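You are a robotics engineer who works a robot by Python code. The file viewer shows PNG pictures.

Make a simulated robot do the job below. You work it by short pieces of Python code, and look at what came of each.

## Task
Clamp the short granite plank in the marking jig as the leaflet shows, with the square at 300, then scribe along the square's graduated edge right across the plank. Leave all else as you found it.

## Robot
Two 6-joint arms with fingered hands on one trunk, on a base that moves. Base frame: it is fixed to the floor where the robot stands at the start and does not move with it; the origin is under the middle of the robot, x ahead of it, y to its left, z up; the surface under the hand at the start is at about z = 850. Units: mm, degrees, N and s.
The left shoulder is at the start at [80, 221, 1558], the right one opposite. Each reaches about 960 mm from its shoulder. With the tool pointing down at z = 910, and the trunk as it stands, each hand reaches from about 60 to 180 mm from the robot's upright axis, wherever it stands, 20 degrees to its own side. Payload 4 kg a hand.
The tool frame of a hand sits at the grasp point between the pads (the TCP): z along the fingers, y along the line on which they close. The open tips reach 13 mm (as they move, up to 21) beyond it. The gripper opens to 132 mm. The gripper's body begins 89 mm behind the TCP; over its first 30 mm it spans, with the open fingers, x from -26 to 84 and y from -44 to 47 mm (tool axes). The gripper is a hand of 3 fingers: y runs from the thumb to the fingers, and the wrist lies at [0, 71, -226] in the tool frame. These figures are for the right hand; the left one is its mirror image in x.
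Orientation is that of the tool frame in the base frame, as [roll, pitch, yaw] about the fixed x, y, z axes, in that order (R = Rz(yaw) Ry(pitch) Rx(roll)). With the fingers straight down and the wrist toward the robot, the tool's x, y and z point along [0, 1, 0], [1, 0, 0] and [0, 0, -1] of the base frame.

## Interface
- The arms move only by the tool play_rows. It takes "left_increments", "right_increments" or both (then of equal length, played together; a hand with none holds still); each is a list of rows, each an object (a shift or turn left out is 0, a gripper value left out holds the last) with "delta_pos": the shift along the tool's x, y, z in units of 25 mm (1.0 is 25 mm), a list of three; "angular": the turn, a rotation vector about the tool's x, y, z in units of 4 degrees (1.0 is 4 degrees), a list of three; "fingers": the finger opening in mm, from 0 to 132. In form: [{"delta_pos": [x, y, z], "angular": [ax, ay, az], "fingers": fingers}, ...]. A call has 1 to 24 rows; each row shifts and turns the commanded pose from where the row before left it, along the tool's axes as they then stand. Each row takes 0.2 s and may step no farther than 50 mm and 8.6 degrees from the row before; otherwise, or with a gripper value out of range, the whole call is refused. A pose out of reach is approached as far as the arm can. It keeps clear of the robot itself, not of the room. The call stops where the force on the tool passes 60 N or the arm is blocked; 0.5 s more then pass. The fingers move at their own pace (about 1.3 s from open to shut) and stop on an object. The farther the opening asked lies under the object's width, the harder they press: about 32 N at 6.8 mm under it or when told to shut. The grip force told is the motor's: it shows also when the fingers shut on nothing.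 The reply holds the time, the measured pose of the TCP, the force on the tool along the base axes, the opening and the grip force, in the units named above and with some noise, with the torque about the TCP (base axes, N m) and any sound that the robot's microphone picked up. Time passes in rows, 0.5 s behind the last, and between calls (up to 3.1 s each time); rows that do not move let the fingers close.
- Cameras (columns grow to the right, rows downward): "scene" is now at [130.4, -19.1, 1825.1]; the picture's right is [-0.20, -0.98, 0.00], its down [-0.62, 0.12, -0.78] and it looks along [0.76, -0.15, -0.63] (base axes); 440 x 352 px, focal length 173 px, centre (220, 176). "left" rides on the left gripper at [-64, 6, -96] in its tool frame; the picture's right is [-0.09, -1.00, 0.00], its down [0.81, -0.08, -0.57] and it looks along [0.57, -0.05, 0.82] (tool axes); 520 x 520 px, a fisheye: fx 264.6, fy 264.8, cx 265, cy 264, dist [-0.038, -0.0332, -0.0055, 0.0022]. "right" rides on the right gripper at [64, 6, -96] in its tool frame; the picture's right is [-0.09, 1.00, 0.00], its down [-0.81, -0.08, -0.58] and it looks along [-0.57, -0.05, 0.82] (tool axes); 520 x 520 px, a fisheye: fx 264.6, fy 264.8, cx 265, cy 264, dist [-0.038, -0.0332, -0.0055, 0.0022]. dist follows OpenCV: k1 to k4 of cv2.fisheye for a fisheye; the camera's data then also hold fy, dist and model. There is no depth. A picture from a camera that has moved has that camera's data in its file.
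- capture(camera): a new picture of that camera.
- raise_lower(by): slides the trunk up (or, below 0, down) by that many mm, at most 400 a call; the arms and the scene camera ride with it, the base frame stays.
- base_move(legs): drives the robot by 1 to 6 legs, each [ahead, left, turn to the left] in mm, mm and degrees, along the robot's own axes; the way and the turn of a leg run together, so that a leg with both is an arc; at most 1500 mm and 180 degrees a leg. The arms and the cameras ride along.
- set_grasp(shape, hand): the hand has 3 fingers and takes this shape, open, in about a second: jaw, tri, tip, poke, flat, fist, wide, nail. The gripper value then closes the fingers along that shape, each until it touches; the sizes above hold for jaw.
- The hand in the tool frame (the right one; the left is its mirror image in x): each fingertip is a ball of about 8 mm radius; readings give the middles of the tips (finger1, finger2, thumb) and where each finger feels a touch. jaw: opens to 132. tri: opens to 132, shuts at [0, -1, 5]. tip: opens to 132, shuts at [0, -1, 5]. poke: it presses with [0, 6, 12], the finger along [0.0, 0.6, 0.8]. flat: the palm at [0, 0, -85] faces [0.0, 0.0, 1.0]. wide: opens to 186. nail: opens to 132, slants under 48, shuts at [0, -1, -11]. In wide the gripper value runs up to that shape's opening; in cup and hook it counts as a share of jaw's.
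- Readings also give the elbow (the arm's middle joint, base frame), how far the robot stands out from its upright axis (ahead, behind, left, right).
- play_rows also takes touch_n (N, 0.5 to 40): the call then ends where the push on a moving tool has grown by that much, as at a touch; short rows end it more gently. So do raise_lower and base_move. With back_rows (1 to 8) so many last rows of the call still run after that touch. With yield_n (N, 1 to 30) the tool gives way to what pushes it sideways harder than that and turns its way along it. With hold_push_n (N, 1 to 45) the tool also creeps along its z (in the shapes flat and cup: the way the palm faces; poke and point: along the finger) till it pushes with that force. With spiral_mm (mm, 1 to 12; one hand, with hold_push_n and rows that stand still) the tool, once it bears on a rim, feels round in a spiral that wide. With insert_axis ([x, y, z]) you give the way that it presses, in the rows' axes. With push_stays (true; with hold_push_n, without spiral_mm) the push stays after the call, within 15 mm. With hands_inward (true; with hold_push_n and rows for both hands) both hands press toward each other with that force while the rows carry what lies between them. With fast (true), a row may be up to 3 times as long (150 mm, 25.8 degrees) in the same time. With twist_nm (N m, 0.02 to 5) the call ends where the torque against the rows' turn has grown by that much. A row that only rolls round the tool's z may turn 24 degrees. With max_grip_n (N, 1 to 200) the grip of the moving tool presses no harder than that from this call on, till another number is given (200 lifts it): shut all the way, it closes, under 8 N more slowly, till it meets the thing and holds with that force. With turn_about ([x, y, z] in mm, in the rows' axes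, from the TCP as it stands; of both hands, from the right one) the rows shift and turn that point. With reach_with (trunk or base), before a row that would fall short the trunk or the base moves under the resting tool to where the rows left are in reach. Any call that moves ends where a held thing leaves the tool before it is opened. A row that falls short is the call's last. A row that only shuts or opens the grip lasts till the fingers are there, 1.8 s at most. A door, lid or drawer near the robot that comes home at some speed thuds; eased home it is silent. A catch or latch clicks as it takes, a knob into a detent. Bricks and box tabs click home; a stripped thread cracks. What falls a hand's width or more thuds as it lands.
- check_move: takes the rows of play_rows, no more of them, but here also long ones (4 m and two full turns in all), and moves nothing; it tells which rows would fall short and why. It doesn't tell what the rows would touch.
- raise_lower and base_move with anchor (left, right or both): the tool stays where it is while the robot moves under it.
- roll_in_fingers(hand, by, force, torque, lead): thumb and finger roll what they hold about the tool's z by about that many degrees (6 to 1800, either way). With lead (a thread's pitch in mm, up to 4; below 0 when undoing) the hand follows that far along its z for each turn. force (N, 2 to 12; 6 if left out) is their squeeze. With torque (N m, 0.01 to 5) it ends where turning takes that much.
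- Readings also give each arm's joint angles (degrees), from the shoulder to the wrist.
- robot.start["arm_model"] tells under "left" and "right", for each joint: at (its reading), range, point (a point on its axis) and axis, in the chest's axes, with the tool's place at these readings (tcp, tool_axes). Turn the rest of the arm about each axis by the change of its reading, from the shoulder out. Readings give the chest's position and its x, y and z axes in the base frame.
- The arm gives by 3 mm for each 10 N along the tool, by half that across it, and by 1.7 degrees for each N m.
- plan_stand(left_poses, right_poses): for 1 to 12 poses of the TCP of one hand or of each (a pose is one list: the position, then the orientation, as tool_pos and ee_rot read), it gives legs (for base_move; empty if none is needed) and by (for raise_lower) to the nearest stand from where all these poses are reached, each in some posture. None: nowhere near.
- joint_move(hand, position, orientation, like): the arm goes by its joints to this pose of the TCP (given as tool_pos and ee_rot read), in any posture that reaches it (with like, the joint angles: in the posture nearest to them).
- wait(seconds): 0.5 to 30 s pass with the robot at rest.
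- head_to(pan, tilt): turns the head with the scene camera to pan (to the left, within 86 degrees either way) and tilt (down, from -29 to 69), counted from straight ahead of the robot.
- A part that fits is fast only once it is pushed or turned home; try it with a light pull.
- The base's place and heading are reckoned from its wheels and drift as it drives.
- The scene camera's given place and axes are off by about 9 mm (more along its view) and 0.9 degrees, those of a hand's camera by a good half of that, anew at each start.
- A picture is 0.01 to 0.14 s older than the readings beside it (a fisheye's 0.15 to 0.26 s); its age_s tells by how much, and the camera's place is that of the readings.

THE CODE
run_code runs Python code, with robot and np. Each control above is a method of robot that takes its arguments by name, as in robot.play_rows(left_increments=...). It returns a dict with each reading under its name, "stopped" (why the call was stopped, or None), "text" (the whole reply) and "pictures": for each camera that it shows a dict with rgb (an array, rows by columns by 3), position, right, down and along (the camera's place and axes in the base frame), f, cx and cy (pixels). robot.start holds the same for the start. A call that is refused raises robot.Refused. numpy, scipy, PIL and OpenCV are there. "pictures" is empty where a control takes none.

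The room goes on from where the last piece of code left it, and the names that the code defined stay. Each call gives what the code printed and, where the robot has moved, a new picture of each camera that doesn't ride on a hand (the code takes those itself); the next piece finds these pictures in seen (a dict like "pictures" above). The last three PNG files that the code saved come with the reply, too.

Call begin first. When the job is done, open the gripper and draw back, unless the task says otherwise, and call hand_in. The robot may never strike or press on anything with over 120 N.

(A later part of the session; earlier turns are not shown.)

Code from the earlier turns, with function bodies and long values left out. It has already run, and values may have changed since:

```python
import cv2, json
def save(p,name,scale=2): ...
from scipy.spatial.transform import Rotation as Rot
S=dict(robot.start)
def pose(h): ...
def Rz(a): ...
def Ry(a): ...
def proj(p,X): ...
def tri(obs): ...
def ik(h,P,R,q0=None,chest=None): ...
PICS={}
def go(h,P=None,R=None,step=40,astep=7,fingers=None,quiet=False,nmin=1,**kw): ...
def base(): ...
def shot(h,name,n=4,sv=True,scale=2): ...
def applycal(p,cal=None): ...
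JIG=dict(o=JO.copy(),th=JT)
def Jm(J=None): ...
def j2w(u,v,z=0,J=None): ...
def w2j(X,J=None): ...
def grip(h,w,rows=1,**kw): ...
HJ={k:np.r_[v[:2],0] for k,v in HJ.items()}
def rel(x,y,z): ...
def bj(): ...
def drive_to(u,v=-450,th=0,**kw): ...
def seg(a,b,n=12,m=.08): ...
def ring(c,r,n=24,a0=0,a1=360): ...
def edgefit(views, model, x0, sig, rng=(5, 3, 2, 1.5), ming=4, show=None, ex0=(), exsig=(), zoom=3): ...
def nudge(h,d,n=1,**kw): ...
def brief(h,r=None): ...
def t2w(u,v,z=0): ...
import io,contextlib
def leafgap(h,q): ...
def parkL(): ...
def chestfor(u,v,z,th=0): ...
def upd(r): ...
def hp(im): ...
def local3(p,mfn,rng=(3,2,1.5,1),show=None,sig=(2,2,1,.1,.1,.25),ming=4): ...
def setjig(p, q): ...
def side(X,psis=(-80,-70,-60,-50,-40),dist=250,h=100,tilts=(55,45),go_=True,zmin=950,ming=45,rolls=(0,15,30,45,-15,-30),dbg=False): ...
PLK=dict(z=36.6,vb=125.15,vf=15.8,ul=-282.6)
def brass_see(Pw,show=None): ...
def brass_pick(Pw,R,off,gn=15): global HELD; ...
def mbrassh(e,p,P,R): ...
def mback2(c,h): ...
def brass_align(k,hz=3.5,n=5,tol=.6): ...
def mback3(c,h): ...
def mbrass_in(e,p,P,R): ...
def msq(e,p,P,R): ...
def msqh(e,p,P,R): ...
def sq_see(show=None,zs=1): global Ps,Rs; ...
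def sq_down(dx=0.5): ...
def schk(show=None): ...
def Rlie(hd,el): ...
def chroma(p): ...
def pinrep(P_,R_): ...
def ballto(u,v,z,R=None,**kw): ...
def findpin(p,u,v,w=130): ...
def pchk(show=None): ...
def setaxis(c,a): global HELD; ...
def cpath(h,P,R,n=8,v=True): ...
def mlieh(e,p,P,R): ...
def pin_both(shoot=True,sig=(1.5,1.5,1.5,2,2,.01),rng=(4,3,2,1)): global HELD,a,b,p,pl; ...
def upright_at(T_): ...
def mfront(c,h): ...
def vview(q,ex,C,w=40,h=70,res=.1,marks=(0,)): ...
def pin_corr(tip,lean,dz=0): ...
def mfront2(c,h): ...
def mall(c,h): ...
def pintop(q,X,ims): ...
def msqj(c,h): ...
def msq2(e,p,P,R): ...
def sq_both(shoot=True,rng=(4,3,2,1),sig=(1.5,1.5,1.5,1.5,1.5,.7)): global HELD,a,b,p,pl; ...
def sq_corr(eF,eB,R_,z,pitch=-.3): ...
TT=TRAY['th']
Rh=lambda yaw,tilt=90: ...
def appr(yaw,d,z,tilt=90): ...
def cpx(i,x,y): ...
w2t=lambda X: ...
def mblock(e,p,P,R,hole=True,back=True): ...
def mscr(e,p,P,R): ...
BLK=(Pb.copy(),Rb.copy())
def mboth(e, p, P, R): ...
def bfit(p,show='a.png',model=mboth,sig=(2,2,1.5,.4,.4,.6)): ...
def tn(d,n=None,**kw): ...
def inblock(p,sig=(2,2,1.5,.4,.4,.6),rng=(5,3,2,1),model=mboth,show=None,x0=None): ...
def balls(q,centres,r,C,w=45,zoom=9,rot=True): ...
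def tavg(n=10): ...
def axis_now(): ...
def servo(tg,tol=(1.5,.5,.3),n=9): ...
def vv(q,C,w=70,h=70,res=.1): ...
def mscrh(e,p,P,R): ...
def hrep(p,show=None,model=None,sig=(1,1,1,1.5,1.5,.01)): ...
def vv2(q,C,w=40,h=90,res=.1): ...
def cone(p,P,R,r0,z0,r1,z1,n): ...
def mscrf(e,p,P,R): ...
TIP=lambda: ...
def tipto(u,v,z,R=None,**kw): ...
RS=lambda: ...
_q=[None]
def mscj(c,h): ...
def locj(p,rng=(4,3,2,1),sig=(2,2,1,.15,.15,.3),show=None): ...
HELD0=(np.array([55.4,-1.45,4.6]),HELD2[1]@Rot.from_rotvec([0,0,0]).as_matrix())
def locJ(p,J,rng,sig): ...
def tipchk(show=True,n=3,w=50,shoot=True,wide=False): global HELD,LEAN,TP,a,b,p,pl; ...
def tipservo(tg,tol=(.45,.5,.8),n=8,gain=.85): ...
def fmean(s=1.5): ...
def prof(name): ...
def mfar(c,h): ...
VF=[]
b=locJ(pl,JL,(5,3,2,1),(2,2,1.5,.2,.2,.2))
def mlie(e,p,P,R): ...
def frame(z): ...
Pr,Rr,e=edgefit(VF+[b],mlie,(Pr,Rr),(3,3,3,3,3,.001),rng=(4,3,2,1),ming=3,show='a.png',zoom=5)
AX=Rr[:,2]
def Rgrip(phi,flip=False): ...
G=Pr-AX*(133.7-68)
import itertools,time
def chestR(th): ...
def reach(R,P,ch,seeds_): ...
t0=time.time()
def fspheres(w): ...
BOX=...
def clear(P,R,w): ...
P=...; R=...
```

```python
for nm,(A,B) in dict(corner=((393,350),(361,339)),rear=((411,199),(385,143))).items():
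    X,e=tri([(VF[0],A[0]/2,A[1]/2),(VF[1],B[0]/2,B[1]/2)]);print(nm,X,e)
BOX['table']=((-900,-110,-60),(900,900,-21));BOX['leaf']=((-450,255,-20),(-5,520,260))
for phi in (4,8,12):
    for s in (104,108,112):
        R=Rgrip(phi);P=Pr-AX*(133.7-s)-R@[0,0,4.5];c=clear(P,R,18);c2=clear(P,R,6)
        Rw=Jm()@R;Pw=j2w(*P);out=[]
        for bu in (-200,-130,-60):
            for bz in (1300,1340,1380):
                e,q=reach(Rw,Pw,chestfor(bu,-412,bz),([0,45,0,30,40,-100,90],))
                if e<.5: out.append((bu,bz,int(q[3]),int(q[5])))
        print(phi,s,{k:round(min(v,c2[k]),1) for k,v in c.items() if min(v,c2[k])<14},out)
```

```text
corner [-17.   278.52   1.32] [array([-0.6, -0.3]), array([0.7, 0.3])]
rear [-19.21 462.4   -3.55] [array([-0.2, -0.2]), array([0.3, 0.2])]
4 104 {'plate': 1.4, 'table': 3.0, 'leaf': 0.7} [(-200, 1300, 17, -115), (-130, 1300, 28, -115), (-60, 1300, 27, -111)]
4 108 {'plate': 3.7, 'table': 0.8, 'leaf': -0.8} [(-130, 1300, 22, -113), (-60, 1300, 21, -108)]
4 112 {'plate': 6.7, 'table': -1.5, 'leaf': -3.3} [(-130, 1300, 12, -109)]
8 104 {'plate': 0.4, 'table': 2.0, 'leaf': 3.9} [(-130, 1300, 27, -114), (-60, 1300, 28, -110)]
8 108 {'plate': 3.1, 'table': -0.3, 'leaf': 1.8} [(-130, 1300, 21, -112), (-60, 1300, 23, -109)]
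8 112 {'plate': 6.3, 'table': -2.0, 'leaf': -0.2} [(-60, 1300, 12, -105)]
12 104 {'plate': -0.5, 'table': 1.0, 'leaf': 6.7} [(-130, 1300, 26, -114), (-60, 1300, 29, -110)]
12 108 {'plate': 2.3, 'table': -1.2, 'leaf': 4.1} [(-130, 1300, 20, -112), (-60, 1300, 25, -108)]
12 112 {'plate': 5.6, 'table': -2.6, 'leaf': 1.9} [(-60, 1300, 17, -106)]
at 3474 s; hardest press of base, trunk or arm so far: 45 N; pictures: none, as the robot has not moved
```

```python
BOX['leaf']=((-450,270,-20),(-15,520,260))
def gpose(s,phi,dp,psi,dl,dy=0):
    R=Rgrip(phi)@Ry(dp)@Rz(psi);return Pr-AX*(133.7-s)-R@[0,dy,4.5+dl],R
res_=[]
for s in range(62,80,2):
  for phi in (0,5,10,15,20,25):
    for dp in (0,4):
      for psi in (0,-6,-12,6,12):
        P,R=gpose(s,phi,dp,psi,.5,-1);w=18+abs(psi)*.35
        c=clear(P,R,w);c2=clear(P,R,6);m=min(min(c.values()),min(c2.values()));res_.append((round(m,1),s,phi,dp,psi))
for psi in (0,6,12,-6,-12): print(sorted([r for r in res_ if r[4]==psi],reverse=True)[:4])
```

```text
[(1.9, 78, 0, 4, 0), (1.4, 78, 5, 4, 0), (1.1, 78, 0, 0, 0), (0.4, 78, 5, 0, 0)]
[(1.1, 78, 0, 4, 6), (1.0, 74, 0, 4, 6), (1.0, 74, 0, 0, 6), (0.9, 72, 5, 0, 6)]
[(3.0, 72, 0, 0, 12), (2.2, 74, 0, 4, 12), (2.2, 72, 5, 4, 12), (1.9, 74, 0, 0, 12)]
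[(0.5, 78, 10, 0, -6), (0.4, 78, 5, 0, -6), (0.0, 78, 15, 4, -6), (0.0, 62, 25, 4, -6)]
[(-0.1, 78, 20, 0, -12), (-0.3, 78, 25, 4, -12), (-0.4, 78, 20, 4, -12), (-0.8, 62, 25, 4, -12)]
at 3474 s; hardest press of base, trunk or arm so far: 45 N; pictures: none, as the robot has not moved
```

```python
Pg,Rg=gpose(78,2,4,2,.5,-1);print(Pg,{k:round(v,1) for k,v in clear(Pg,Rg,18).items() if v<25})
for bu in (-230,-170,-110,-50):
    for bz in (1340,1370,1400,1430):
        o=[]
        for up in (0,30):
            e,q=reach(Jm()@Rg,j2w(*Pg)+[0,0,up],chestfor(bu,-412,bz),([0,45,0,30,40,-100,90],));o.append((round(e,1),int(q[3]),int(q[5])))
        print(bu,bz,o)
print(bj(),w2j(np.array(S['chest position'])),w2j(chestfor(*bj()[0],1400)))
```

```text
[ 45.66 189.02  17.91] {'plate': 1.6, 'table': 19.2, 'blade': 3.1, 'rule': 20.9, 'pin': 8.7, 'pint': 16.1, 'stop': 23.2, 'leaf': 13.5}
-230 1340 [(np.float64(14.6), 23, -115), (np.float64(23.5), 14, -115)]
-230 1370 [(np.float64(2.2), 31, -115), (np.float64(14.6), 23, -115)]
-230 1400 [(np.float64(0.0), 18, -108), (np.float64(2.2), 31, -115)]
-230 1430 [(np.float64(8.0), 12, -102), (np.float64(0.0), 18, -108)]
-170 1340 [(np.float64(14.5), 36, -115), (np.float64(27.2), 24, -115)]
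-170 1370 [(np.float64(0.0), 40, -115), (np.float64(14.5), 36, -115)]
-170 1400 [(np.float64(0.0), 30, -110), (np.float64(0.0), 40, -115)]
-170 1430 [(np.float64(3.0), 12, -100), (np.float64(0.0), 30, -110)]
-110 1340 [(np.float64(3.5), 47, -115), (np.float64(18.9), 46, -115)]
-110 1370 [(np.float64(0.0), 42, -112), (np.float64(3.5), 47, -115)]
-110 1400 [(np.float64(0.0), 33, -107), (np.float64(0.0), 42, -112)]
-110 1430 [(np.float64(1.1), 12, -97), (np.float64(0.0), 33, -107)]
-50 1340 [(np.float64(0.0), 47, -112), (np.float64(0.2), 52, -115)]
-50 1370 [(np.float64(0.0), 41, -108), (np.float64(0.0), 47, -112)]
-50 1400 [(np.float64(0.0), 31, -103), (np.float64(0.0), 41, -108)]
-50 1430 [(np.float64(2.4), 12, -93), (np.float64(0.0), 31, -103)]
(array([-145.46, -574.9 ]), np.float64(0.25)) [-144.1  -575.2   527.65] [-146.39 -568.98  526.45]
at 3474 s; hardest press of base, trunk or arm so far: 45 N; pictures: none, as the robot has not moved
```

```python
parkL();grip('right',24,1,quiet=True)
P=rel(520,-190,1060);R=Rh(base()[2],30);print(cpath('right',P,R,n=3));go('right',P,R,quiet=True)
drive_to(-40,-470);print(bj());drive_to(-40,-418,touch_n=5);print(bj());brief('right');print(S['chest position'])
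p=shot('right','t',n=3)
```

```text
park low 973 leaf 226
    (np.float64(0.0), [6, 9, 0, 120, 44, -93, 86], 1026, 312)
    (np.float64(0.0), [6, 7, 0, 126, 44, -100, 92], 1030, 312)
    (np.float64(0.0), [7, 6, 0, 131, 45, -106, 98], 1034, 312)
True
base [ 51.9 271.   -9. ] stop None
(array([ -41.93, -478.73]), np.float64(-0.15000000000000036))
base [108.3 257.3  -8.7] stop None
(array([ -37.07, -420.89]), np.float64(0.15000000000000036))
right t 3486.8 pos [600.3, -5.7, 1063.1] rot [-180.0, -30.3, -8.6] F [0.8, 0.9, -0.3] T [0.06, 0.0, -0.04] w 23.7 gf 0.0 q [7, 5, 0, 132, 46, -106, 98] 
[113.1, 259.0, 1401.3]
at 3488 s; hardest press of base, trunk or arm so far: 45 N; pictures: scene, t.png
```

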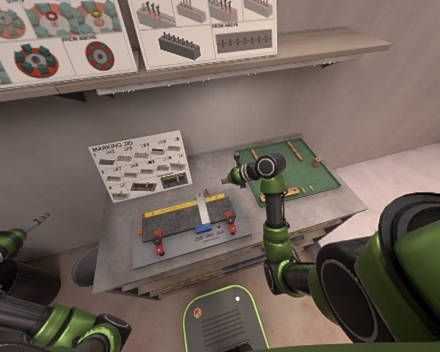

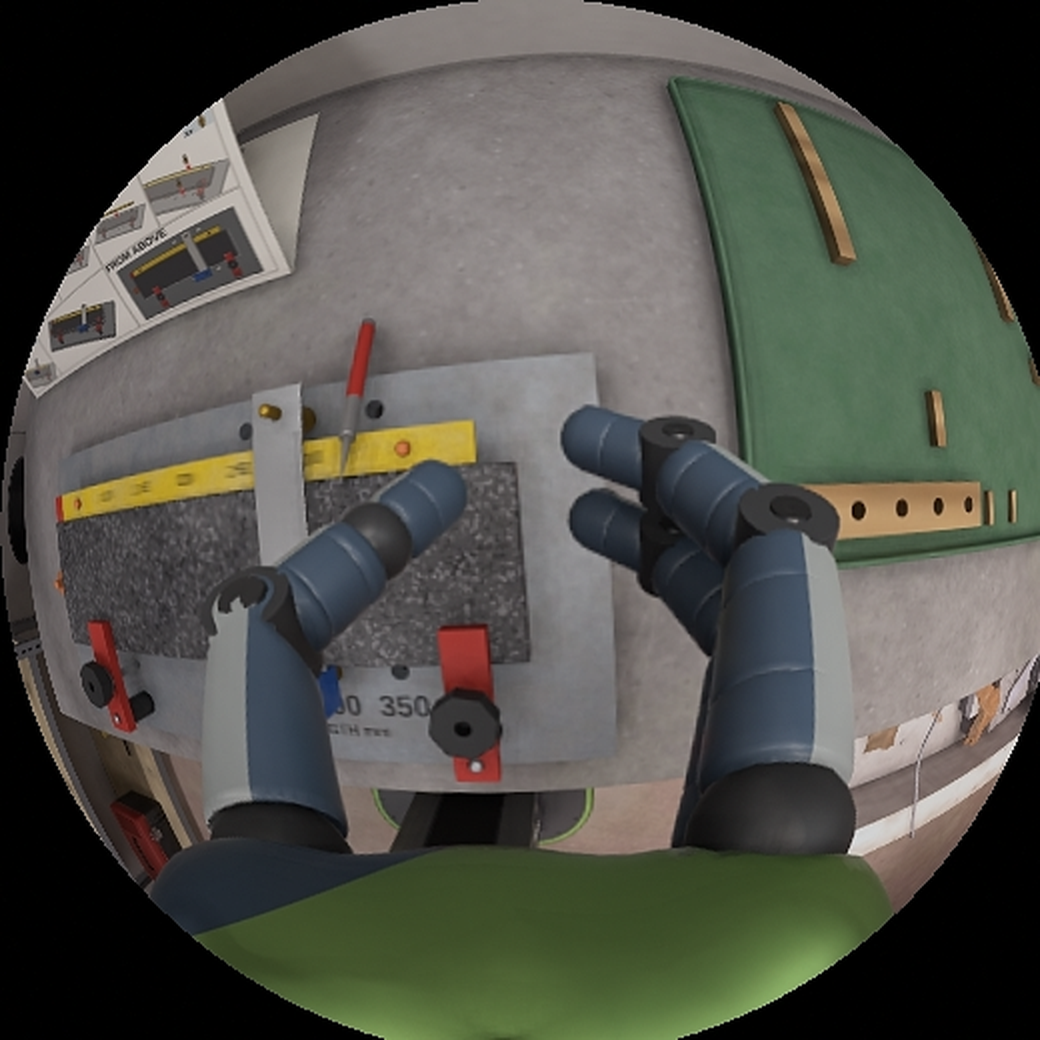

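```python
a=local3(p,mfar,rng=(8,6,4,3,2,1),sig=(6,6,1.5,.05,.05,.6),show='b.png');setjig(p,a);print(a['nfeat'],JIG);VF.append(a)
Pr,Rr,e=edgefit(VF+[b],mlie,(Pr,Rr),(3,3,3,3,3,.001),rng=(3,2,1),ming=3,show='a.png',zoom=4);AX=Rr[:,2];print(Pr,AX)
Pg,Rg=gpose(78,2,4,2,.5,-1)
W1=(j2w(70,195,115),Jm()@Rg@Ry(35));W2=(j2w(*(Pg+[0,6,45])),Jm()@Rg@Ry(8))
print(cpath('right',*W1,n=4))
q=ik('right',*W1)[0]
for W in (W2,(j2w(*Pg),Jm()@Rg)):
    q,e=ik('right',*W,q);print(np.round(q),round(e,1),round(leafgap('right',q)))
```

```text
187 inl 158 {'o': array([518.9 , 157.48, 874.25]), 'th': np.float64(-8.61306239460609)}
fit n 297 inl 251 x [-0.07 -0.11  0.03  0.06 -0.06 -0.  ] sd [0.06 0.13 0.12 0.08 0.05 0.  ]
[ 40.93 232.52 -17.61] [-0.07  0.83 -0.56]
    (np.float64(0.0), [3, 11, 0, 123, 44, -107, 101], 1017, 312)
    (np.float64(0.0), [0, 16, 0, 114, 43, -107, 104], 991, 312)
    (np.float64(0.0), [-2, 21, 0, 104, 43, -107, 106], 980, 312)
    (np.float64(0.0), [-4, 27, 0, 92, 43, -106, 107], 962, 311)
True
[  -6.   43.    0.   52.   45. -108.  111.] 0.0 56
[ -6.  58.   0.  12.  43. -96.  99.] 0.3 42
at 3488 s; hardest press of base, trunk or arm so far: 45 N; pictures: b.png, a.png
```

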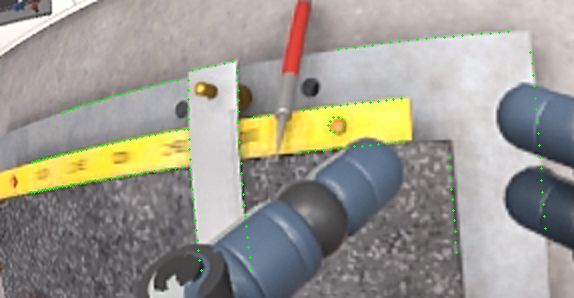

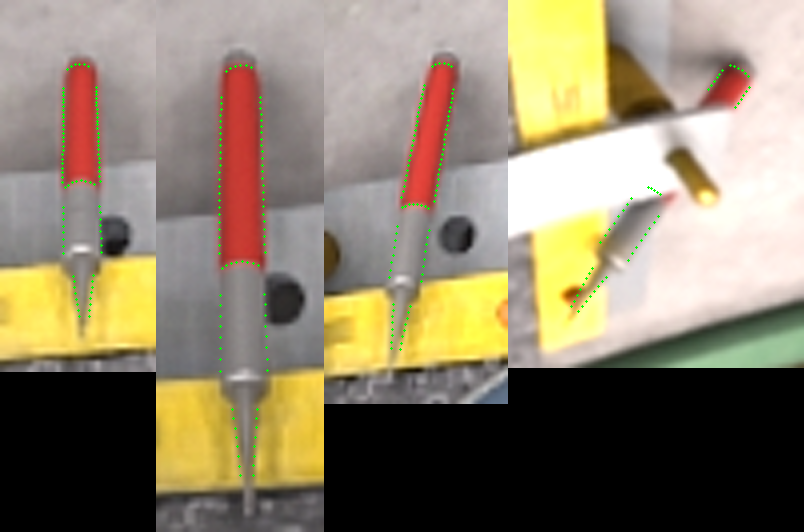

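```python
r=upd(robot.raise_lower(by=-35));print(S['chest position'])
q=np.array(S['right_joint angles']);ok=True
for W in (W1,W2,(j2w(*Pg),Jm()@Rg)):
    q,e=ik('right',*W,q);print(np.round(q),round(e,1));ok&=e<.5
if ok and cpath('right',*W1,v=False):
    go('right',*W1,step=20,quiet=True)
    if cpath('right',*W2,n=4):
        go('right',*W2,step=8,astep=3,quiet=True,touch_n=4);brief('right');p=shot('right','t',n=3)
```

```text
[113.4, 258.5, 1367.9]
[  -4.   29.    0.   94.   44. -110.  111.] 0.0
[  -6.   43.    0.   57.   46. -111.  115.] 0.0
[  -6.   50.    0.   34.   45. -106.  109.] 0.0
    (np.float64(0.0), [-5, 32, 0, 87, 44, -111, 113], 948, 311)
    (np.float64(0.0), [-5, 35, 0, 79, 45, -112, 114], 936, 311)
    (np.float64(0.0), [-6, 38, 0, 69, 46, -112, 115], 923, 311)
    (np.float64(0.0), [-6, 43, 0, 58, 46, -111, 115], 910, 310)
right t 3494.3 pos [705.2, 84.5, 936.9] rot [-179.1, 22.1, -6.4] F [-0.2, -0.7, 0.0] T [0.0, -0.02, -0.01] w 23.7 gf 0.0 q [-6, 42, 0, 60, 46, -112, 116]
at 3496 s; hardest press of base, trunk or arm so far: 45 N; pictures: scene, t.png
```

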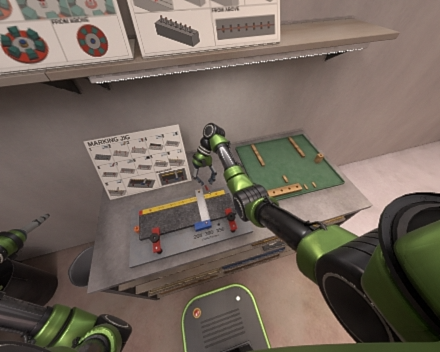

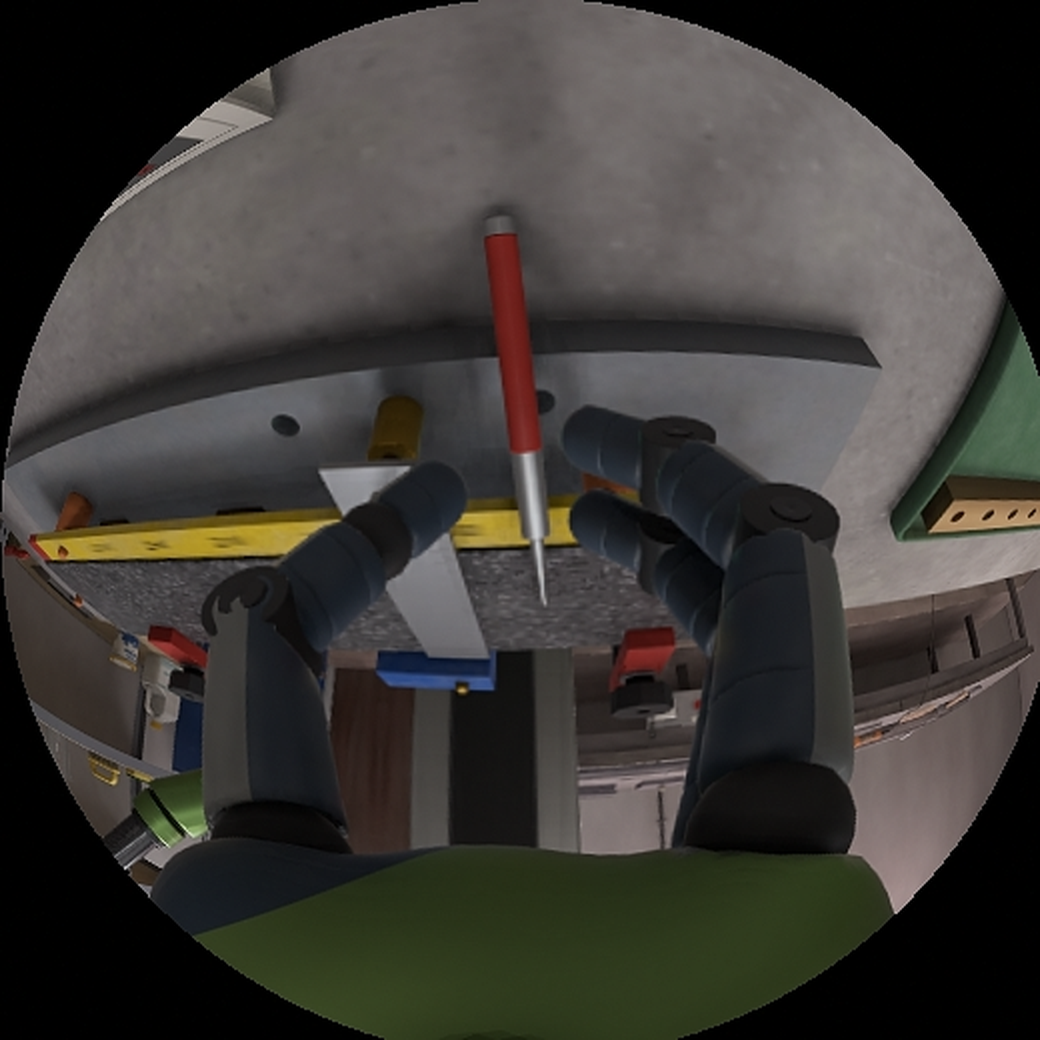

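```python
def fmask(w):
    # finger mask from the sphere model, in the right picture
    q=dict(PICS['t']);P,R=q['tool'];c,r=fspheres(w);m=np.zeros((520,520),np.uint8)
    for ci,ri in list(zip(c,r))[:-5]:
        W=P+R@ci;d=np.linalg.norm(W-q['position']);u=proj(q,W)
        if np.isfinite(u).all() and np.abs(u).max()<900: cv2.circle(m,(int(u[0]),int(u[1])),int(265*np.arcsin(min(.99,(ri+1.5)/d)))+3,1,-1)
    m[415:]=1;return m
def mrod(c,h):
    z=PLK['z'];zb=38.8;q=_q[0]
    A=np.vstack([seg((-150,189.9,0),(32,189.9,0),36,.01),seg((56,189.9,0),(186,189.9,0),26,.01),seg((-18,183.5,zb-1),(17.5,183.5,zb-1),8),seg((-18.2,140,zb),(-18.2,182,zb),6),seg((17.6,40,zb-1),(17.6,150,zb-1),12),seg((-200,125.6,z-1.5),(-24,125.6,z-1.5),24,.01),seg((24,125.6,z-1.5),(38,125.6,z-1.5),3),seg((58,125.6,z-1.5),(115,125.6,z-1.5),8),seg((188.1,120,0),(188.1,186,0),8),ring(HJ['B250'],6.15,12),seg((-49.8,13.7,49.6),(17.4,13.7,49.6),8)])
    B=mlie((),q,Pr,Rr);B=np.hstack([B[:,:3]@Rr.T+Pr,B[:,3:]@Rr.T]);Mo=np.vstack([A,B])
    uv=np.clip(proj(q,Mo[:,:3]).round().astype(int),0,519);return Mo[FM[uv[:,1],uv[:,0]]==0]
def rodchk(show='a.png',shoot=True):
    global p,a,FM
    if shoot: p=shot('right','t',n=3,sv=False)
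    FM=fmask(S['right_grip_width']);q=dict(p);M=Jm();P,R=p['tool'];q['tool']=(M.T@(P-JIG['o']),M.T@R);applycal(q);_q[0]=q
    a=local3(p,mrod,rng=(6,4,3,2,1),sig=(2,2,2,.03,.03,.05),show=show);setjig(p,a);P,R=a['tool']
    def mm(e,p_,P_,R_):
        Mo=mlie((),p_,P_,R_);return Mo[keep]
    Mo=mlie((),a,Pr,Rr);uv=np.clip(proj(a,Mo[:,:3]@Rr.T+Pr).round().astype(int),0,519);keep=FM[uv[:,1],uv[:,0]]==0
    with contextlib.redirect_stdout(io.StringIO()): P2,R2,_=edgefit([a],mm,(Pr,Rr),(1,1,1,.5,.5,.001),rng=(3,2,1),ming=3)
    for nm,(Pq,Rq) in (('jig',(Pr,Rr)),('rod',(P2,R2))):
        T=R.T@(Pq-P);ax=R.T@Rq[:,2];t=-T[0]/ax[0];print(' ',nm,'s',round(133.7+t,1),'y,z',(T+ax*t)[1:].round(1),'deg',np.degrees(ax[1:]).round(1),end='')
    print('\n',a['nfeat'],'TCP-Pg',(P-Pg).round(1),{k:round(v,1) for k,v in clear(P,R,S['right_grip_width']).items() if v<15},'F',S['right_force'])
rodchk(shoot=False)
grip('right',18,1,quiet=True)
W3=(j2w(*(Pg+[0,7,14])),Jm()@Rg)
if cpath('right',*W3,n=3):
    r=go('right',*W3,step=3,astep=1,quiet=True,touch_n=2.5);rodchk('b.png');save(p,'a.png')
```

```text
jig s 69.3 y,z [ 1.3 49.5] deg [-1.9 11.3]  rod s 69.1 y,z [ 1.  48.7] deg [-1.1 11.2]
 192 inl 151 TCP-Pg [-1.3  9.3 46.2] {'blade': 14.6, 'leaf': 14.7} F [0.8, 0.3, -0.2]
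    (np.float64(0.0), [-6, 45, 0, 52, 46, -110, 114], 899, 310)
    (np.float64(0.0), [-6, 47, 0, 45, 46, -109, 113], 889, 310)
    (np.float64(0.0), [-6, 50, 0, 36, 45, -107, 110], 878, 310)
  jig s 76.4 y,z [-0.8 19.6] deg [-1.8  3.8]  rod s 76.2 y,z [-0.8 18.4] deg [-1.3  3.7]
 178 inl 132 TCP-Pg [-0.1  6.1 13.5] {'plate': 14.6, 'blade': 4.2, 'pin': 14.3, 'leaf': 13.8} F [0.7, -1.0, -0.2]
at 3501 s; hardest press of base, trunk or arm so far: 45 N; pictures: scene, b.png, a.png
```

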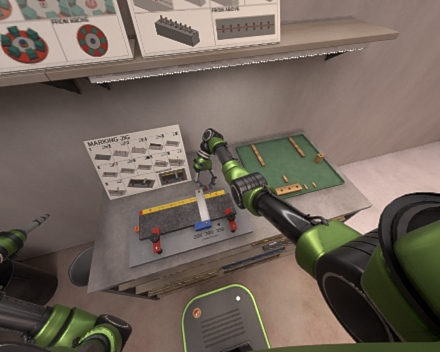

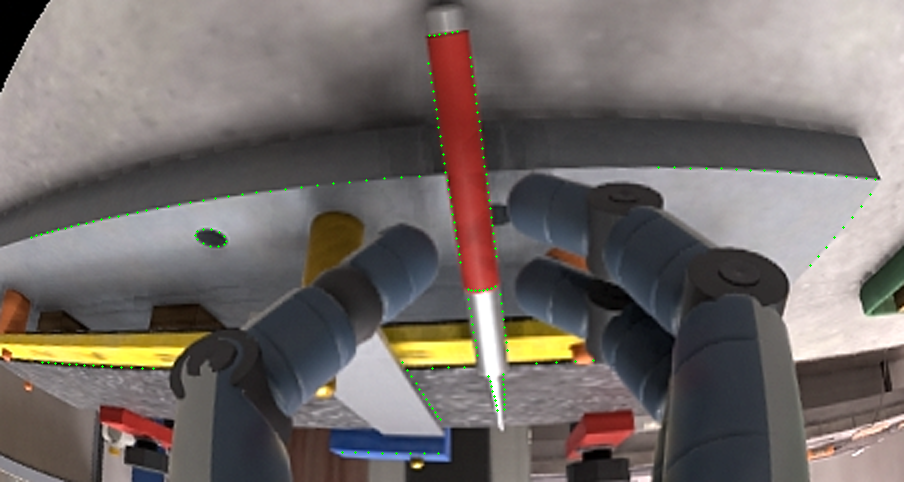

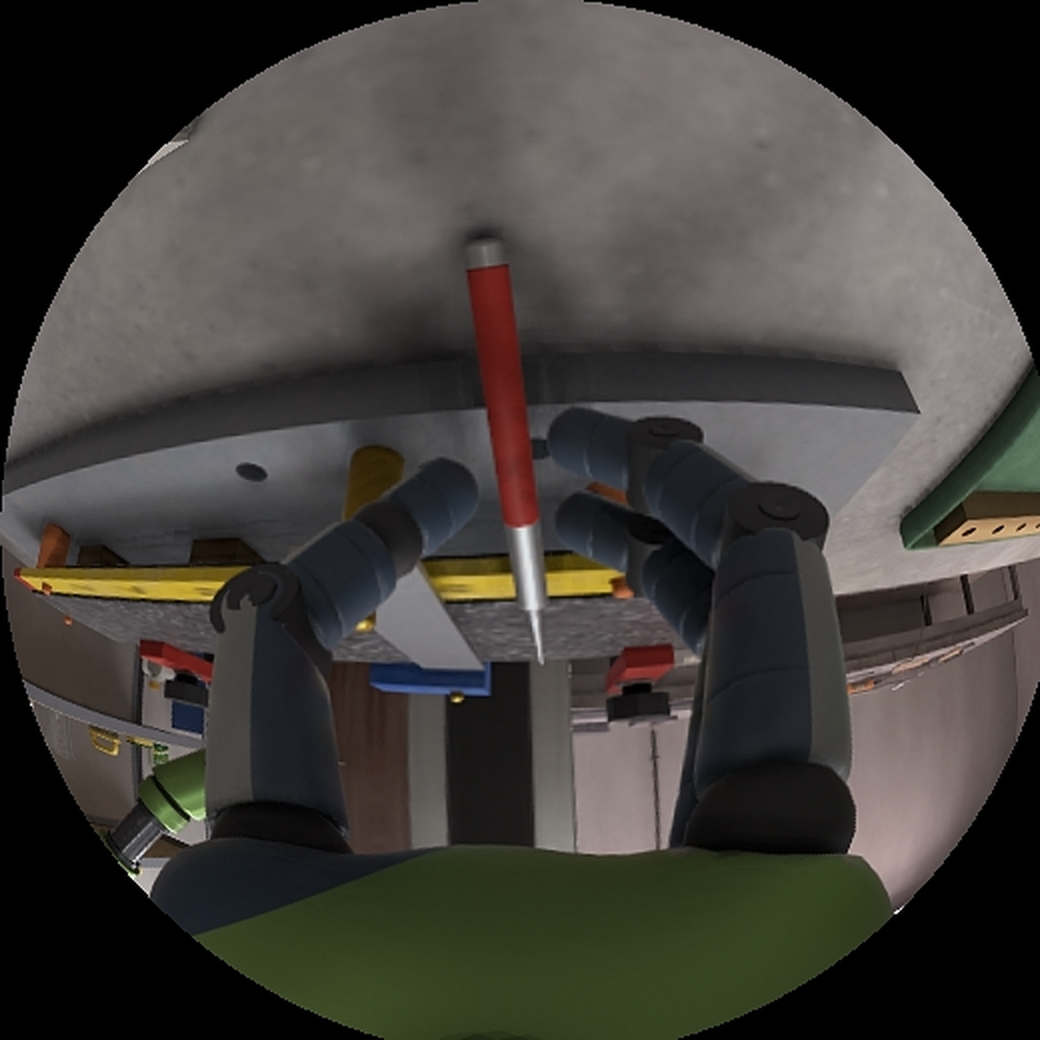

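```python
Pg,Rg=gpose(78,2,2.5,1,.3,-.6)
W4=(j2w(*(Pg+[0,3,4.5])),Jm()@Rg)
if cpath('right',*W4,n=2):
    r=go('right',*W4,step=1.5,astep=.5,quiet=True,touch_n=2);rodchk(None)
    if not r['stopped']:
        r=go('right',j2w(*Pg),Jm()@Rg,step=1,astep=.5,quiet=True,touch_n=2);rodchk('b.png');save(p,'a.png');brief('right')
```

```text
(np.float64(0.0), [-6, 52, 0, 32, 45, -107, 109], 874, 310)
    (np.float64(0.0), [-6, 53, 0, 28, 45, -106, 108], 869, 310)
  jig s 78.2 y,z [-1.9 10.1] deg [-0.9  2.9]  rod s 78.0 y,z [-1.8  8.9] deg [-0.5  2.7]
 180 inl 137 TCP-Pg [1.3 2.9 4.4] {'plate': 5.5, 'blade': 3.8, 'pin': 11.8} F [0.4, -0.1, -0.6]
  jig s 78.2 y,z [-0.   5.1] deg [-0.8  2.1]  rod s 78.0 y,z [0. 4.] deg [-0.3  2.2]
 169 inl 123 TCP-Pg [-0.6  0.3  0.1] {'plate': 1.7, 'blade': 3.3, 'pin': 8.5, 'leaf': 11.7} F [0.7, -0.1, -0.1]
right t 3507.9 pos [697.6, 83.3, 890.2] rot [-178.7, 31.9, -4.9] F [0.7, -0.1, -0.1] T [0.04, 0.03, -0.04] w 17.4 gf 0.2 q [-6, 50, 0, 33, 45, -107, 109]
at 3508 s; hardest press of base, trunk or arm so far: 45 N; pictures: scene, b.png, a.png
```

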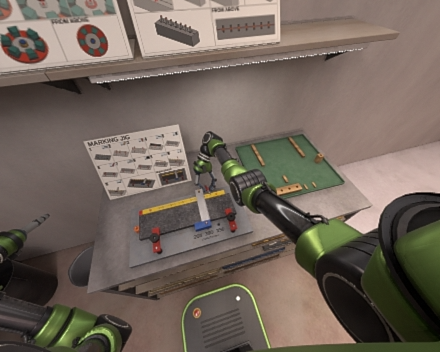

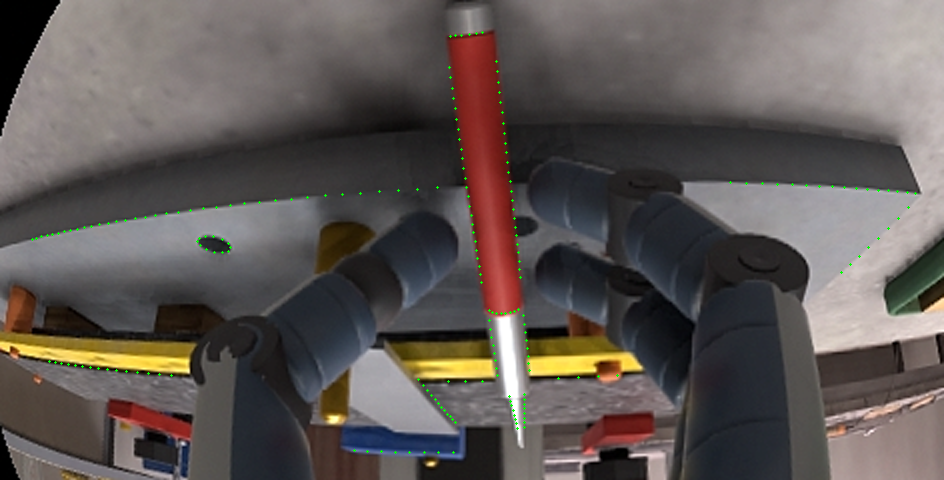

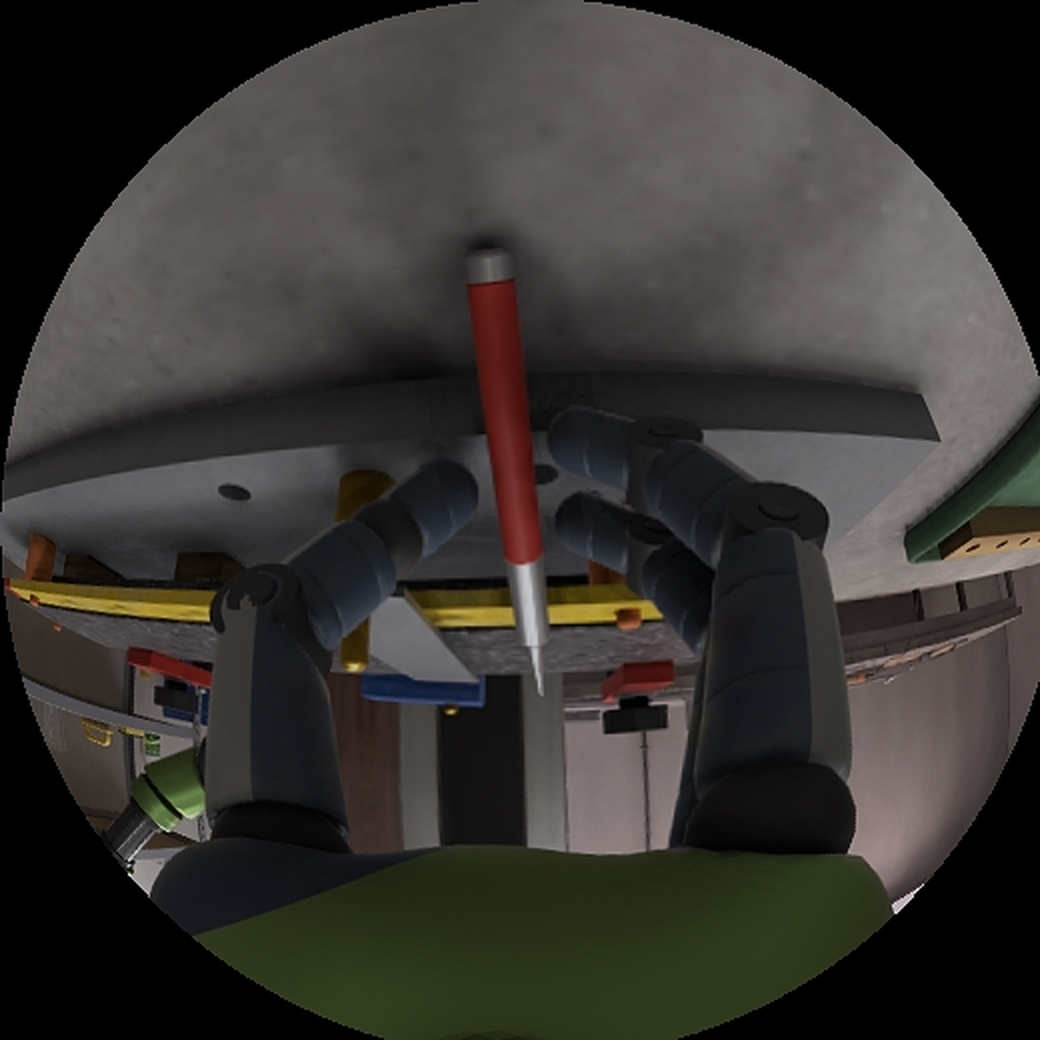

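```python
r=tn([0,0.3,0.7],2,touch_n=2);rodchk(None)
```

```text
jig s 78.4 y,z [0.4 4. ] deg [-0.8  2.1]  rod s 78.1 y,z [0.5 2.6] deg [-0.3  1.9]
 171 inl 120 TCP-Pg [-1.  -0.1 -0.9] {'plate': 1.2, 'blade': 3.5, 'pin': 7.9, 'leaf': 11.3} F [0.4, -0.2, 0.6]
at 3510 s; hardest press of base, trunk or arm so far: 45 N; pictures: scene
```

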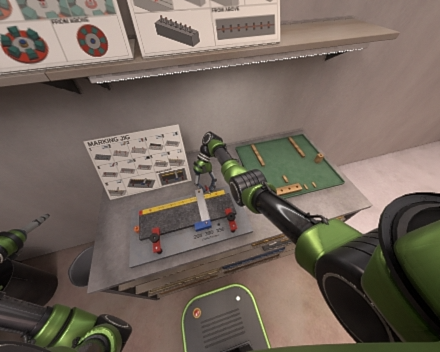

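```python
def rodz():
    with contextlib.redirect_stdout(io.StringIO()) as o: rodchk(None)
    s=o.getvalue();import re
    m=re.findall(r'y,z \[\s*([-\d.]+)\s+([-\d.]+)\s*\]',s);v=np.array(m,float);return v[1,0],(v[0,1]-1.25+v[1,1])/2
y,z=0.5,2.7
for i in range(8):
    if abs(z-3.45)<.3 and abs(y+.4)<1.2: break
    tn([0,(y+.4)*.7,(z-3.45)*.8],1,touch_n=2);y,z=rodz();print(y,z)
else: raise RuntimeError('not centred')
grip('right',0,3,max_grip_n=6);tavg(8);rodchk(None)
```

```text
-0.3 3.725
right t 3513.9 pos [697.2, 83.5, 890.9] rot [-178.7, 31.9, -4.9] F [-0.9, 0.6, -1.0] T [-0.02, -0.01, -0.01] w 5.8 gf 5.7 q [-6, 50, 0, 34, 45, -107, 109] 
touch [[10.8, 6.3, 5.0], [-12.2, 6.1, 4.9], [0.0, -3.8, 4.9]] 8 
tips  [[11.9, 11.8, 4.6], [-11.9, 12.1, 5.0], [0.0, -9.5, 4.4]] 
F [-0.33  0.07 -0.29  0.   -0.01 -0.  ] w 5.1
  jig s 77.2 y,z [1.  2.4] deg [-0.8 -0.3]  rod s 77.2 y,z [1.  2.5] deg [-0.8  0.1]
 165 inl 133 TCP-Pg [-1.6 -1.9 -1.7] {'plate': -1.6, 'blade': 3.5, 'pin': 9.5, 'leaf': 10.7} F [1.2, 0.1, 0.1]
at 3520 s; hardest press of base, trunk or arm so far: 45 N; pictures: scene
```

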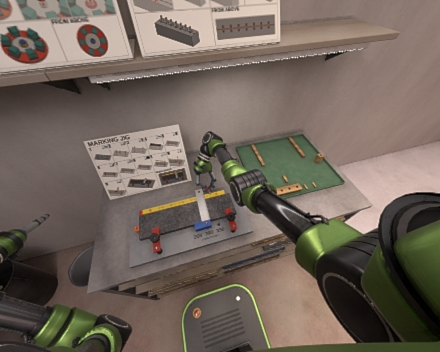

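```python
grip('right',0,3,max_grip_n=12);tavg(5)
HELD=(np.array([56.3,0.2,2.6]),HELD0[1]);p=shot('right','t',n=3,sv=False);hrep(p,model=mscrf)
r=nudge('right',Jm()@np.array([1,3,10.]),6,quiet=True,touch_n=3);tavg(5);p=shot('right','t',n=3);hrep(p,model=mscrf)
```

```text
right t 3520.2 pos [697.2, 83.4, 890.9] rot [-178.7, 31.9, -4.9] F [0.4, 0.4, -0.4] T [0.01, 0.0, 0.0] w 5.4 gf 11.8 q [-6, 50, 0, 33, 45, -107, 109] 
touch [[11.3, 4.9, 4.1], [-12.3, 5.8, 5.3], [-0.1, -4.1, 4.0]] 5 
tips  [[11.7, 10.4, 4.6], [-12.2, 11.4, 5.4], [0.5, -9.6, 3.9]] 
F [ 0.26  0.18 -0.06 -0.    0.   -0.01] w 5.4
top [56.19 -0.37  3.47] at grip [0.   0.73 2.75] lean y,z deg [-1.12  0.73]
touch [[10.9, 5.2, 4.6], [-12.0, 5.2, 4.3], [0.0, -4.1, 4.0]] 5 
tips  [[11.7, 10.4, 4.6], [-12.2, 11.4, 5.4], [0.2, -11.0, 4.2]] 
F [ 0.12 -0.06 -0.74  0.01  0.   -0.  ] w 5.3
top [56.26  0.1   3.61] at grip [0.   0.6  2.65] lean y,z deg [-0.51  0.98]
at 3530 s; hardest press of base, trunk or arm so far: 45 N; pictures: scene, t.png
```

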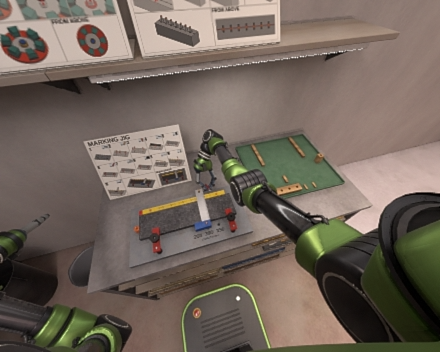

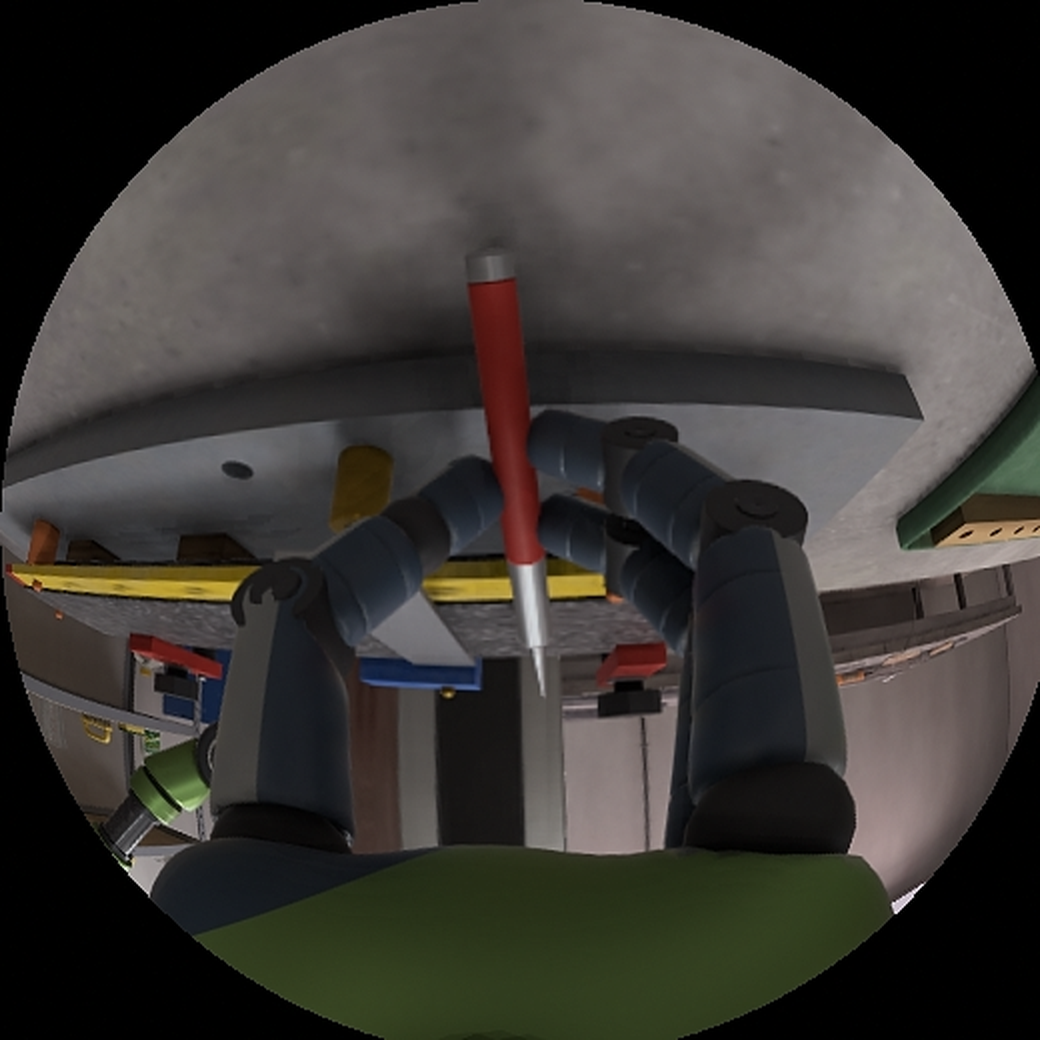

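```python
HELD1=HELD
for W,st in (((j2w(*(Pg+[6,9,45])),Jm()@Rg@Ry(11)),5),((j2w(75,190,115),Jm()@Rg@Ry(38)),8),((j2w(150,170,175),Rh(JIG['th'],55)),12),((j2w(200,170,190),Rh(JIG['th'],88)),12)):
    assert cpath('right',*W,n=4,v=False)
    r=go('right',*W,step=st,astep=3,quiet=True);p=shot('right','t',n=2,sv=False);hrep(p)
brief('right');tavg(4);save(p,'a.png')
```

```text
top [55.93  0.    5.52] at grip [0.   0.49 3.27] lean y,z deg [-0.49  2.3 ]
top [55.97  0.03  5.21] at grip [0.   0.48 3.13] lean y,z deg [-0.45  2.13]
top [55.96  0.11  4.93] at grip [0.   0.48 3.  ] lean y,z deg [-0.38  1.97]
top [55.35  0.12  5.64] at grip [0.   0.34 3.74] lean y,z deg [-0.23  1.96]
right t 3544.8 pos [659.1, -68.4, 1064.2] rot [-178.1, -87.8, -10.2] F [0.2, -0.1, -0.6] T [0.02, -0.03, -0.01] w 5.4 gf 11.8 q [18, -11, 0, 121, 76, -61, 26] 
touch [[11.0, 5.0, 5.2], [-11.8, 5.0, 4.1], [-0.1, -4.3, 4.0]] 4 
tips  [[11.7, 10.4, 4.6], [-12.2, 11.4, 5.4], [0.1, -11.4, 4.3]] 
F [-0.12 -0.07 -0.47 -0.01  0.    0.01] w 5.4
at 3547 s; hardest press of base, trunk or arm so far: 45 N; pictures: scene, a.png
```

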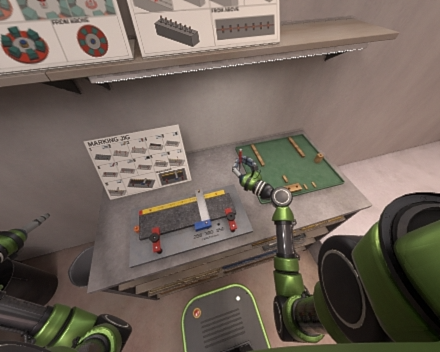

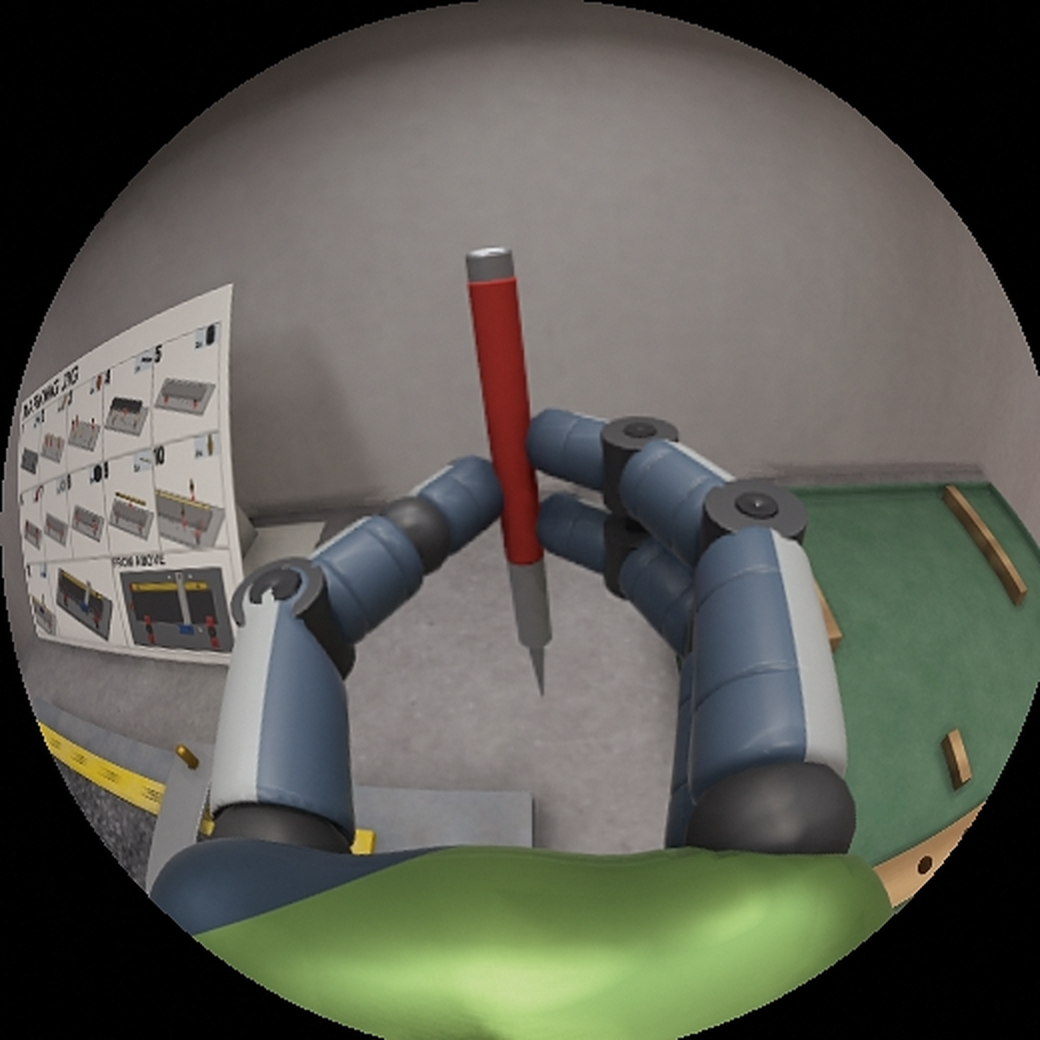

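```python
drive_to(-38,-450);r=upd(robot.raise_lower(by=32));drive_to(382,-440);print(bj(),S['chest position'])
p=shot('right','t',n=2);hrep(p,model=mscrf);print(w2t(pose('right')[0]))
```

```text
base [ 82.9 264.2  -8.8] stop None
base [  27.3 -163.3   -8.6] stop None
(array([ 387.45, -438.58]), np.float64(-0.03399495582266887)) [29.0, -158.3, 1398.9]
top [55.36 -0.28  5.81] at grip [0.   0.46 3.79] lean y,z deg [-0.77  2.09]
[633.48 153.8  223.15]
at 3554 s; hardest press of base, trunk or arm so far: 45 N; pictures: scene, t.png
```

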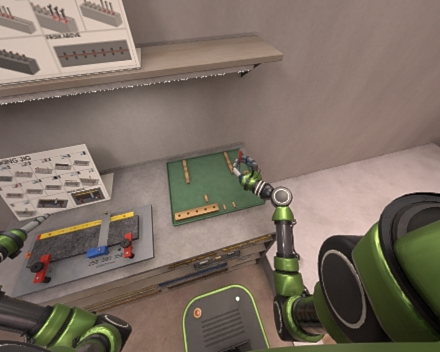

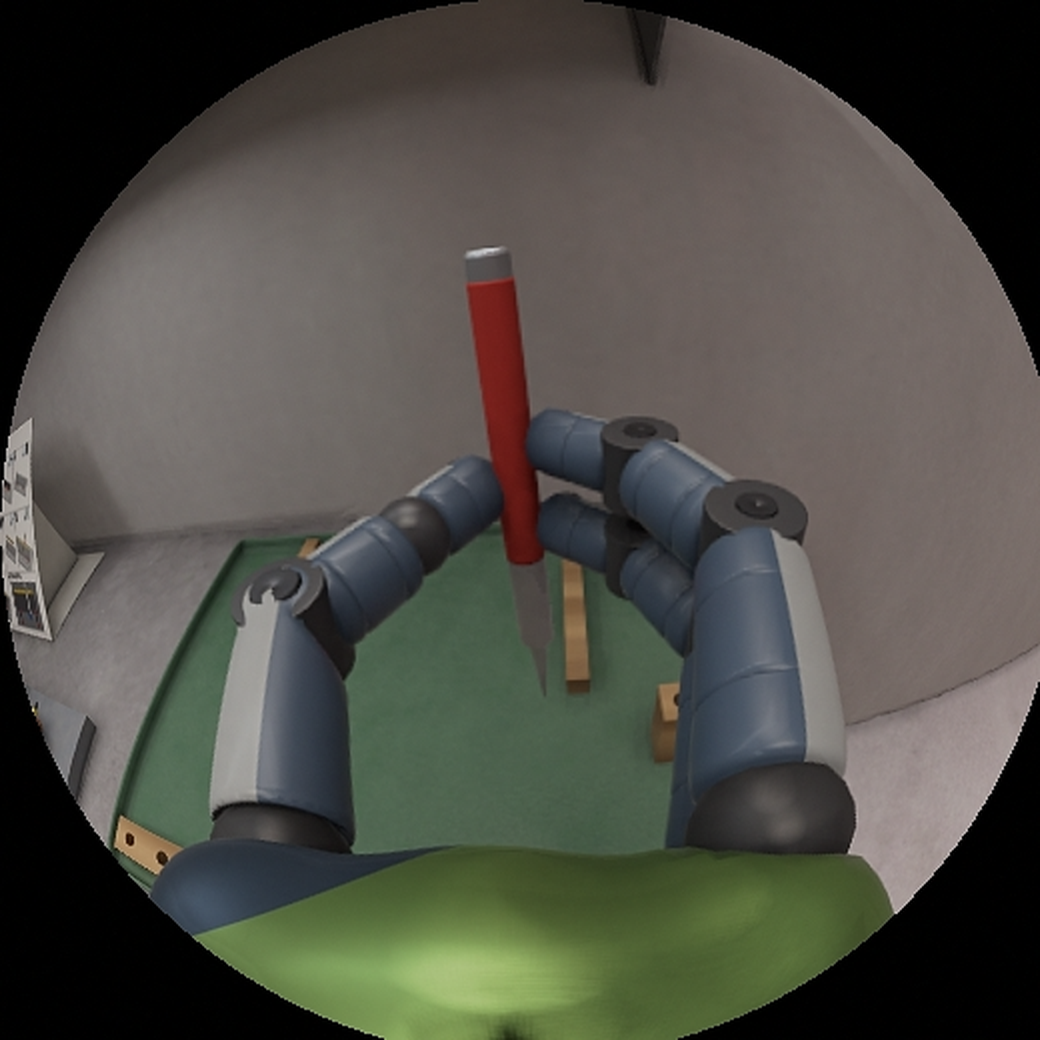

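```python
def Rup(yaw):
    R=Rh(yaw,90);ax=R@HELD[1][:,2];rv=np.cross(ax,[0,0,1]);return Rot.from_rotvec(rv).as_matrix()@R
R=Rup(TT);P=BLK[0]+[0,0,30]-R@TIP()
assert cpath('right',P,R,v=False);go('right',P,R,step=12,quiet=True,touch_n=3)
LS=side(t2w(706,217,50),psis=(-95,-85,-75,-65),h=135,dist=225,zmin=968,ming=50,go_=True)
p=shot('right','t',n=3,sv=False);pl=shot('left','tl',n=3,sv=False)
a=inblock(p,model=mblock,sig=(8,8,1.5,.02,.02,.6),rng=(14,10,6,4,3,2,1),show='a.png');print(a['nfeat'])
b=inblock(pl,model=mblock,sig=(3,3,3,.1,.1,.5),rng=(8,6,4,3,2,1),show='b.png',x0=a['blk']);print(b['nfeat'])
```

```text
side -95 55 45 [-24.  21.   0.  87.  61. -41. 159.] gap 57 low 977 leaf 426
fit n 71 inl 69 x [ 3.    0.51 -0.67 -0.01 -0.    0.46]
fit n 89 inl 64 x [-2.28  0.05  3.72 -0.01 -0.01  0.14]
at 3569 s; hardest press of base, trunk or arm so far: 45 N; pictures: scene, a.png, b.png
```

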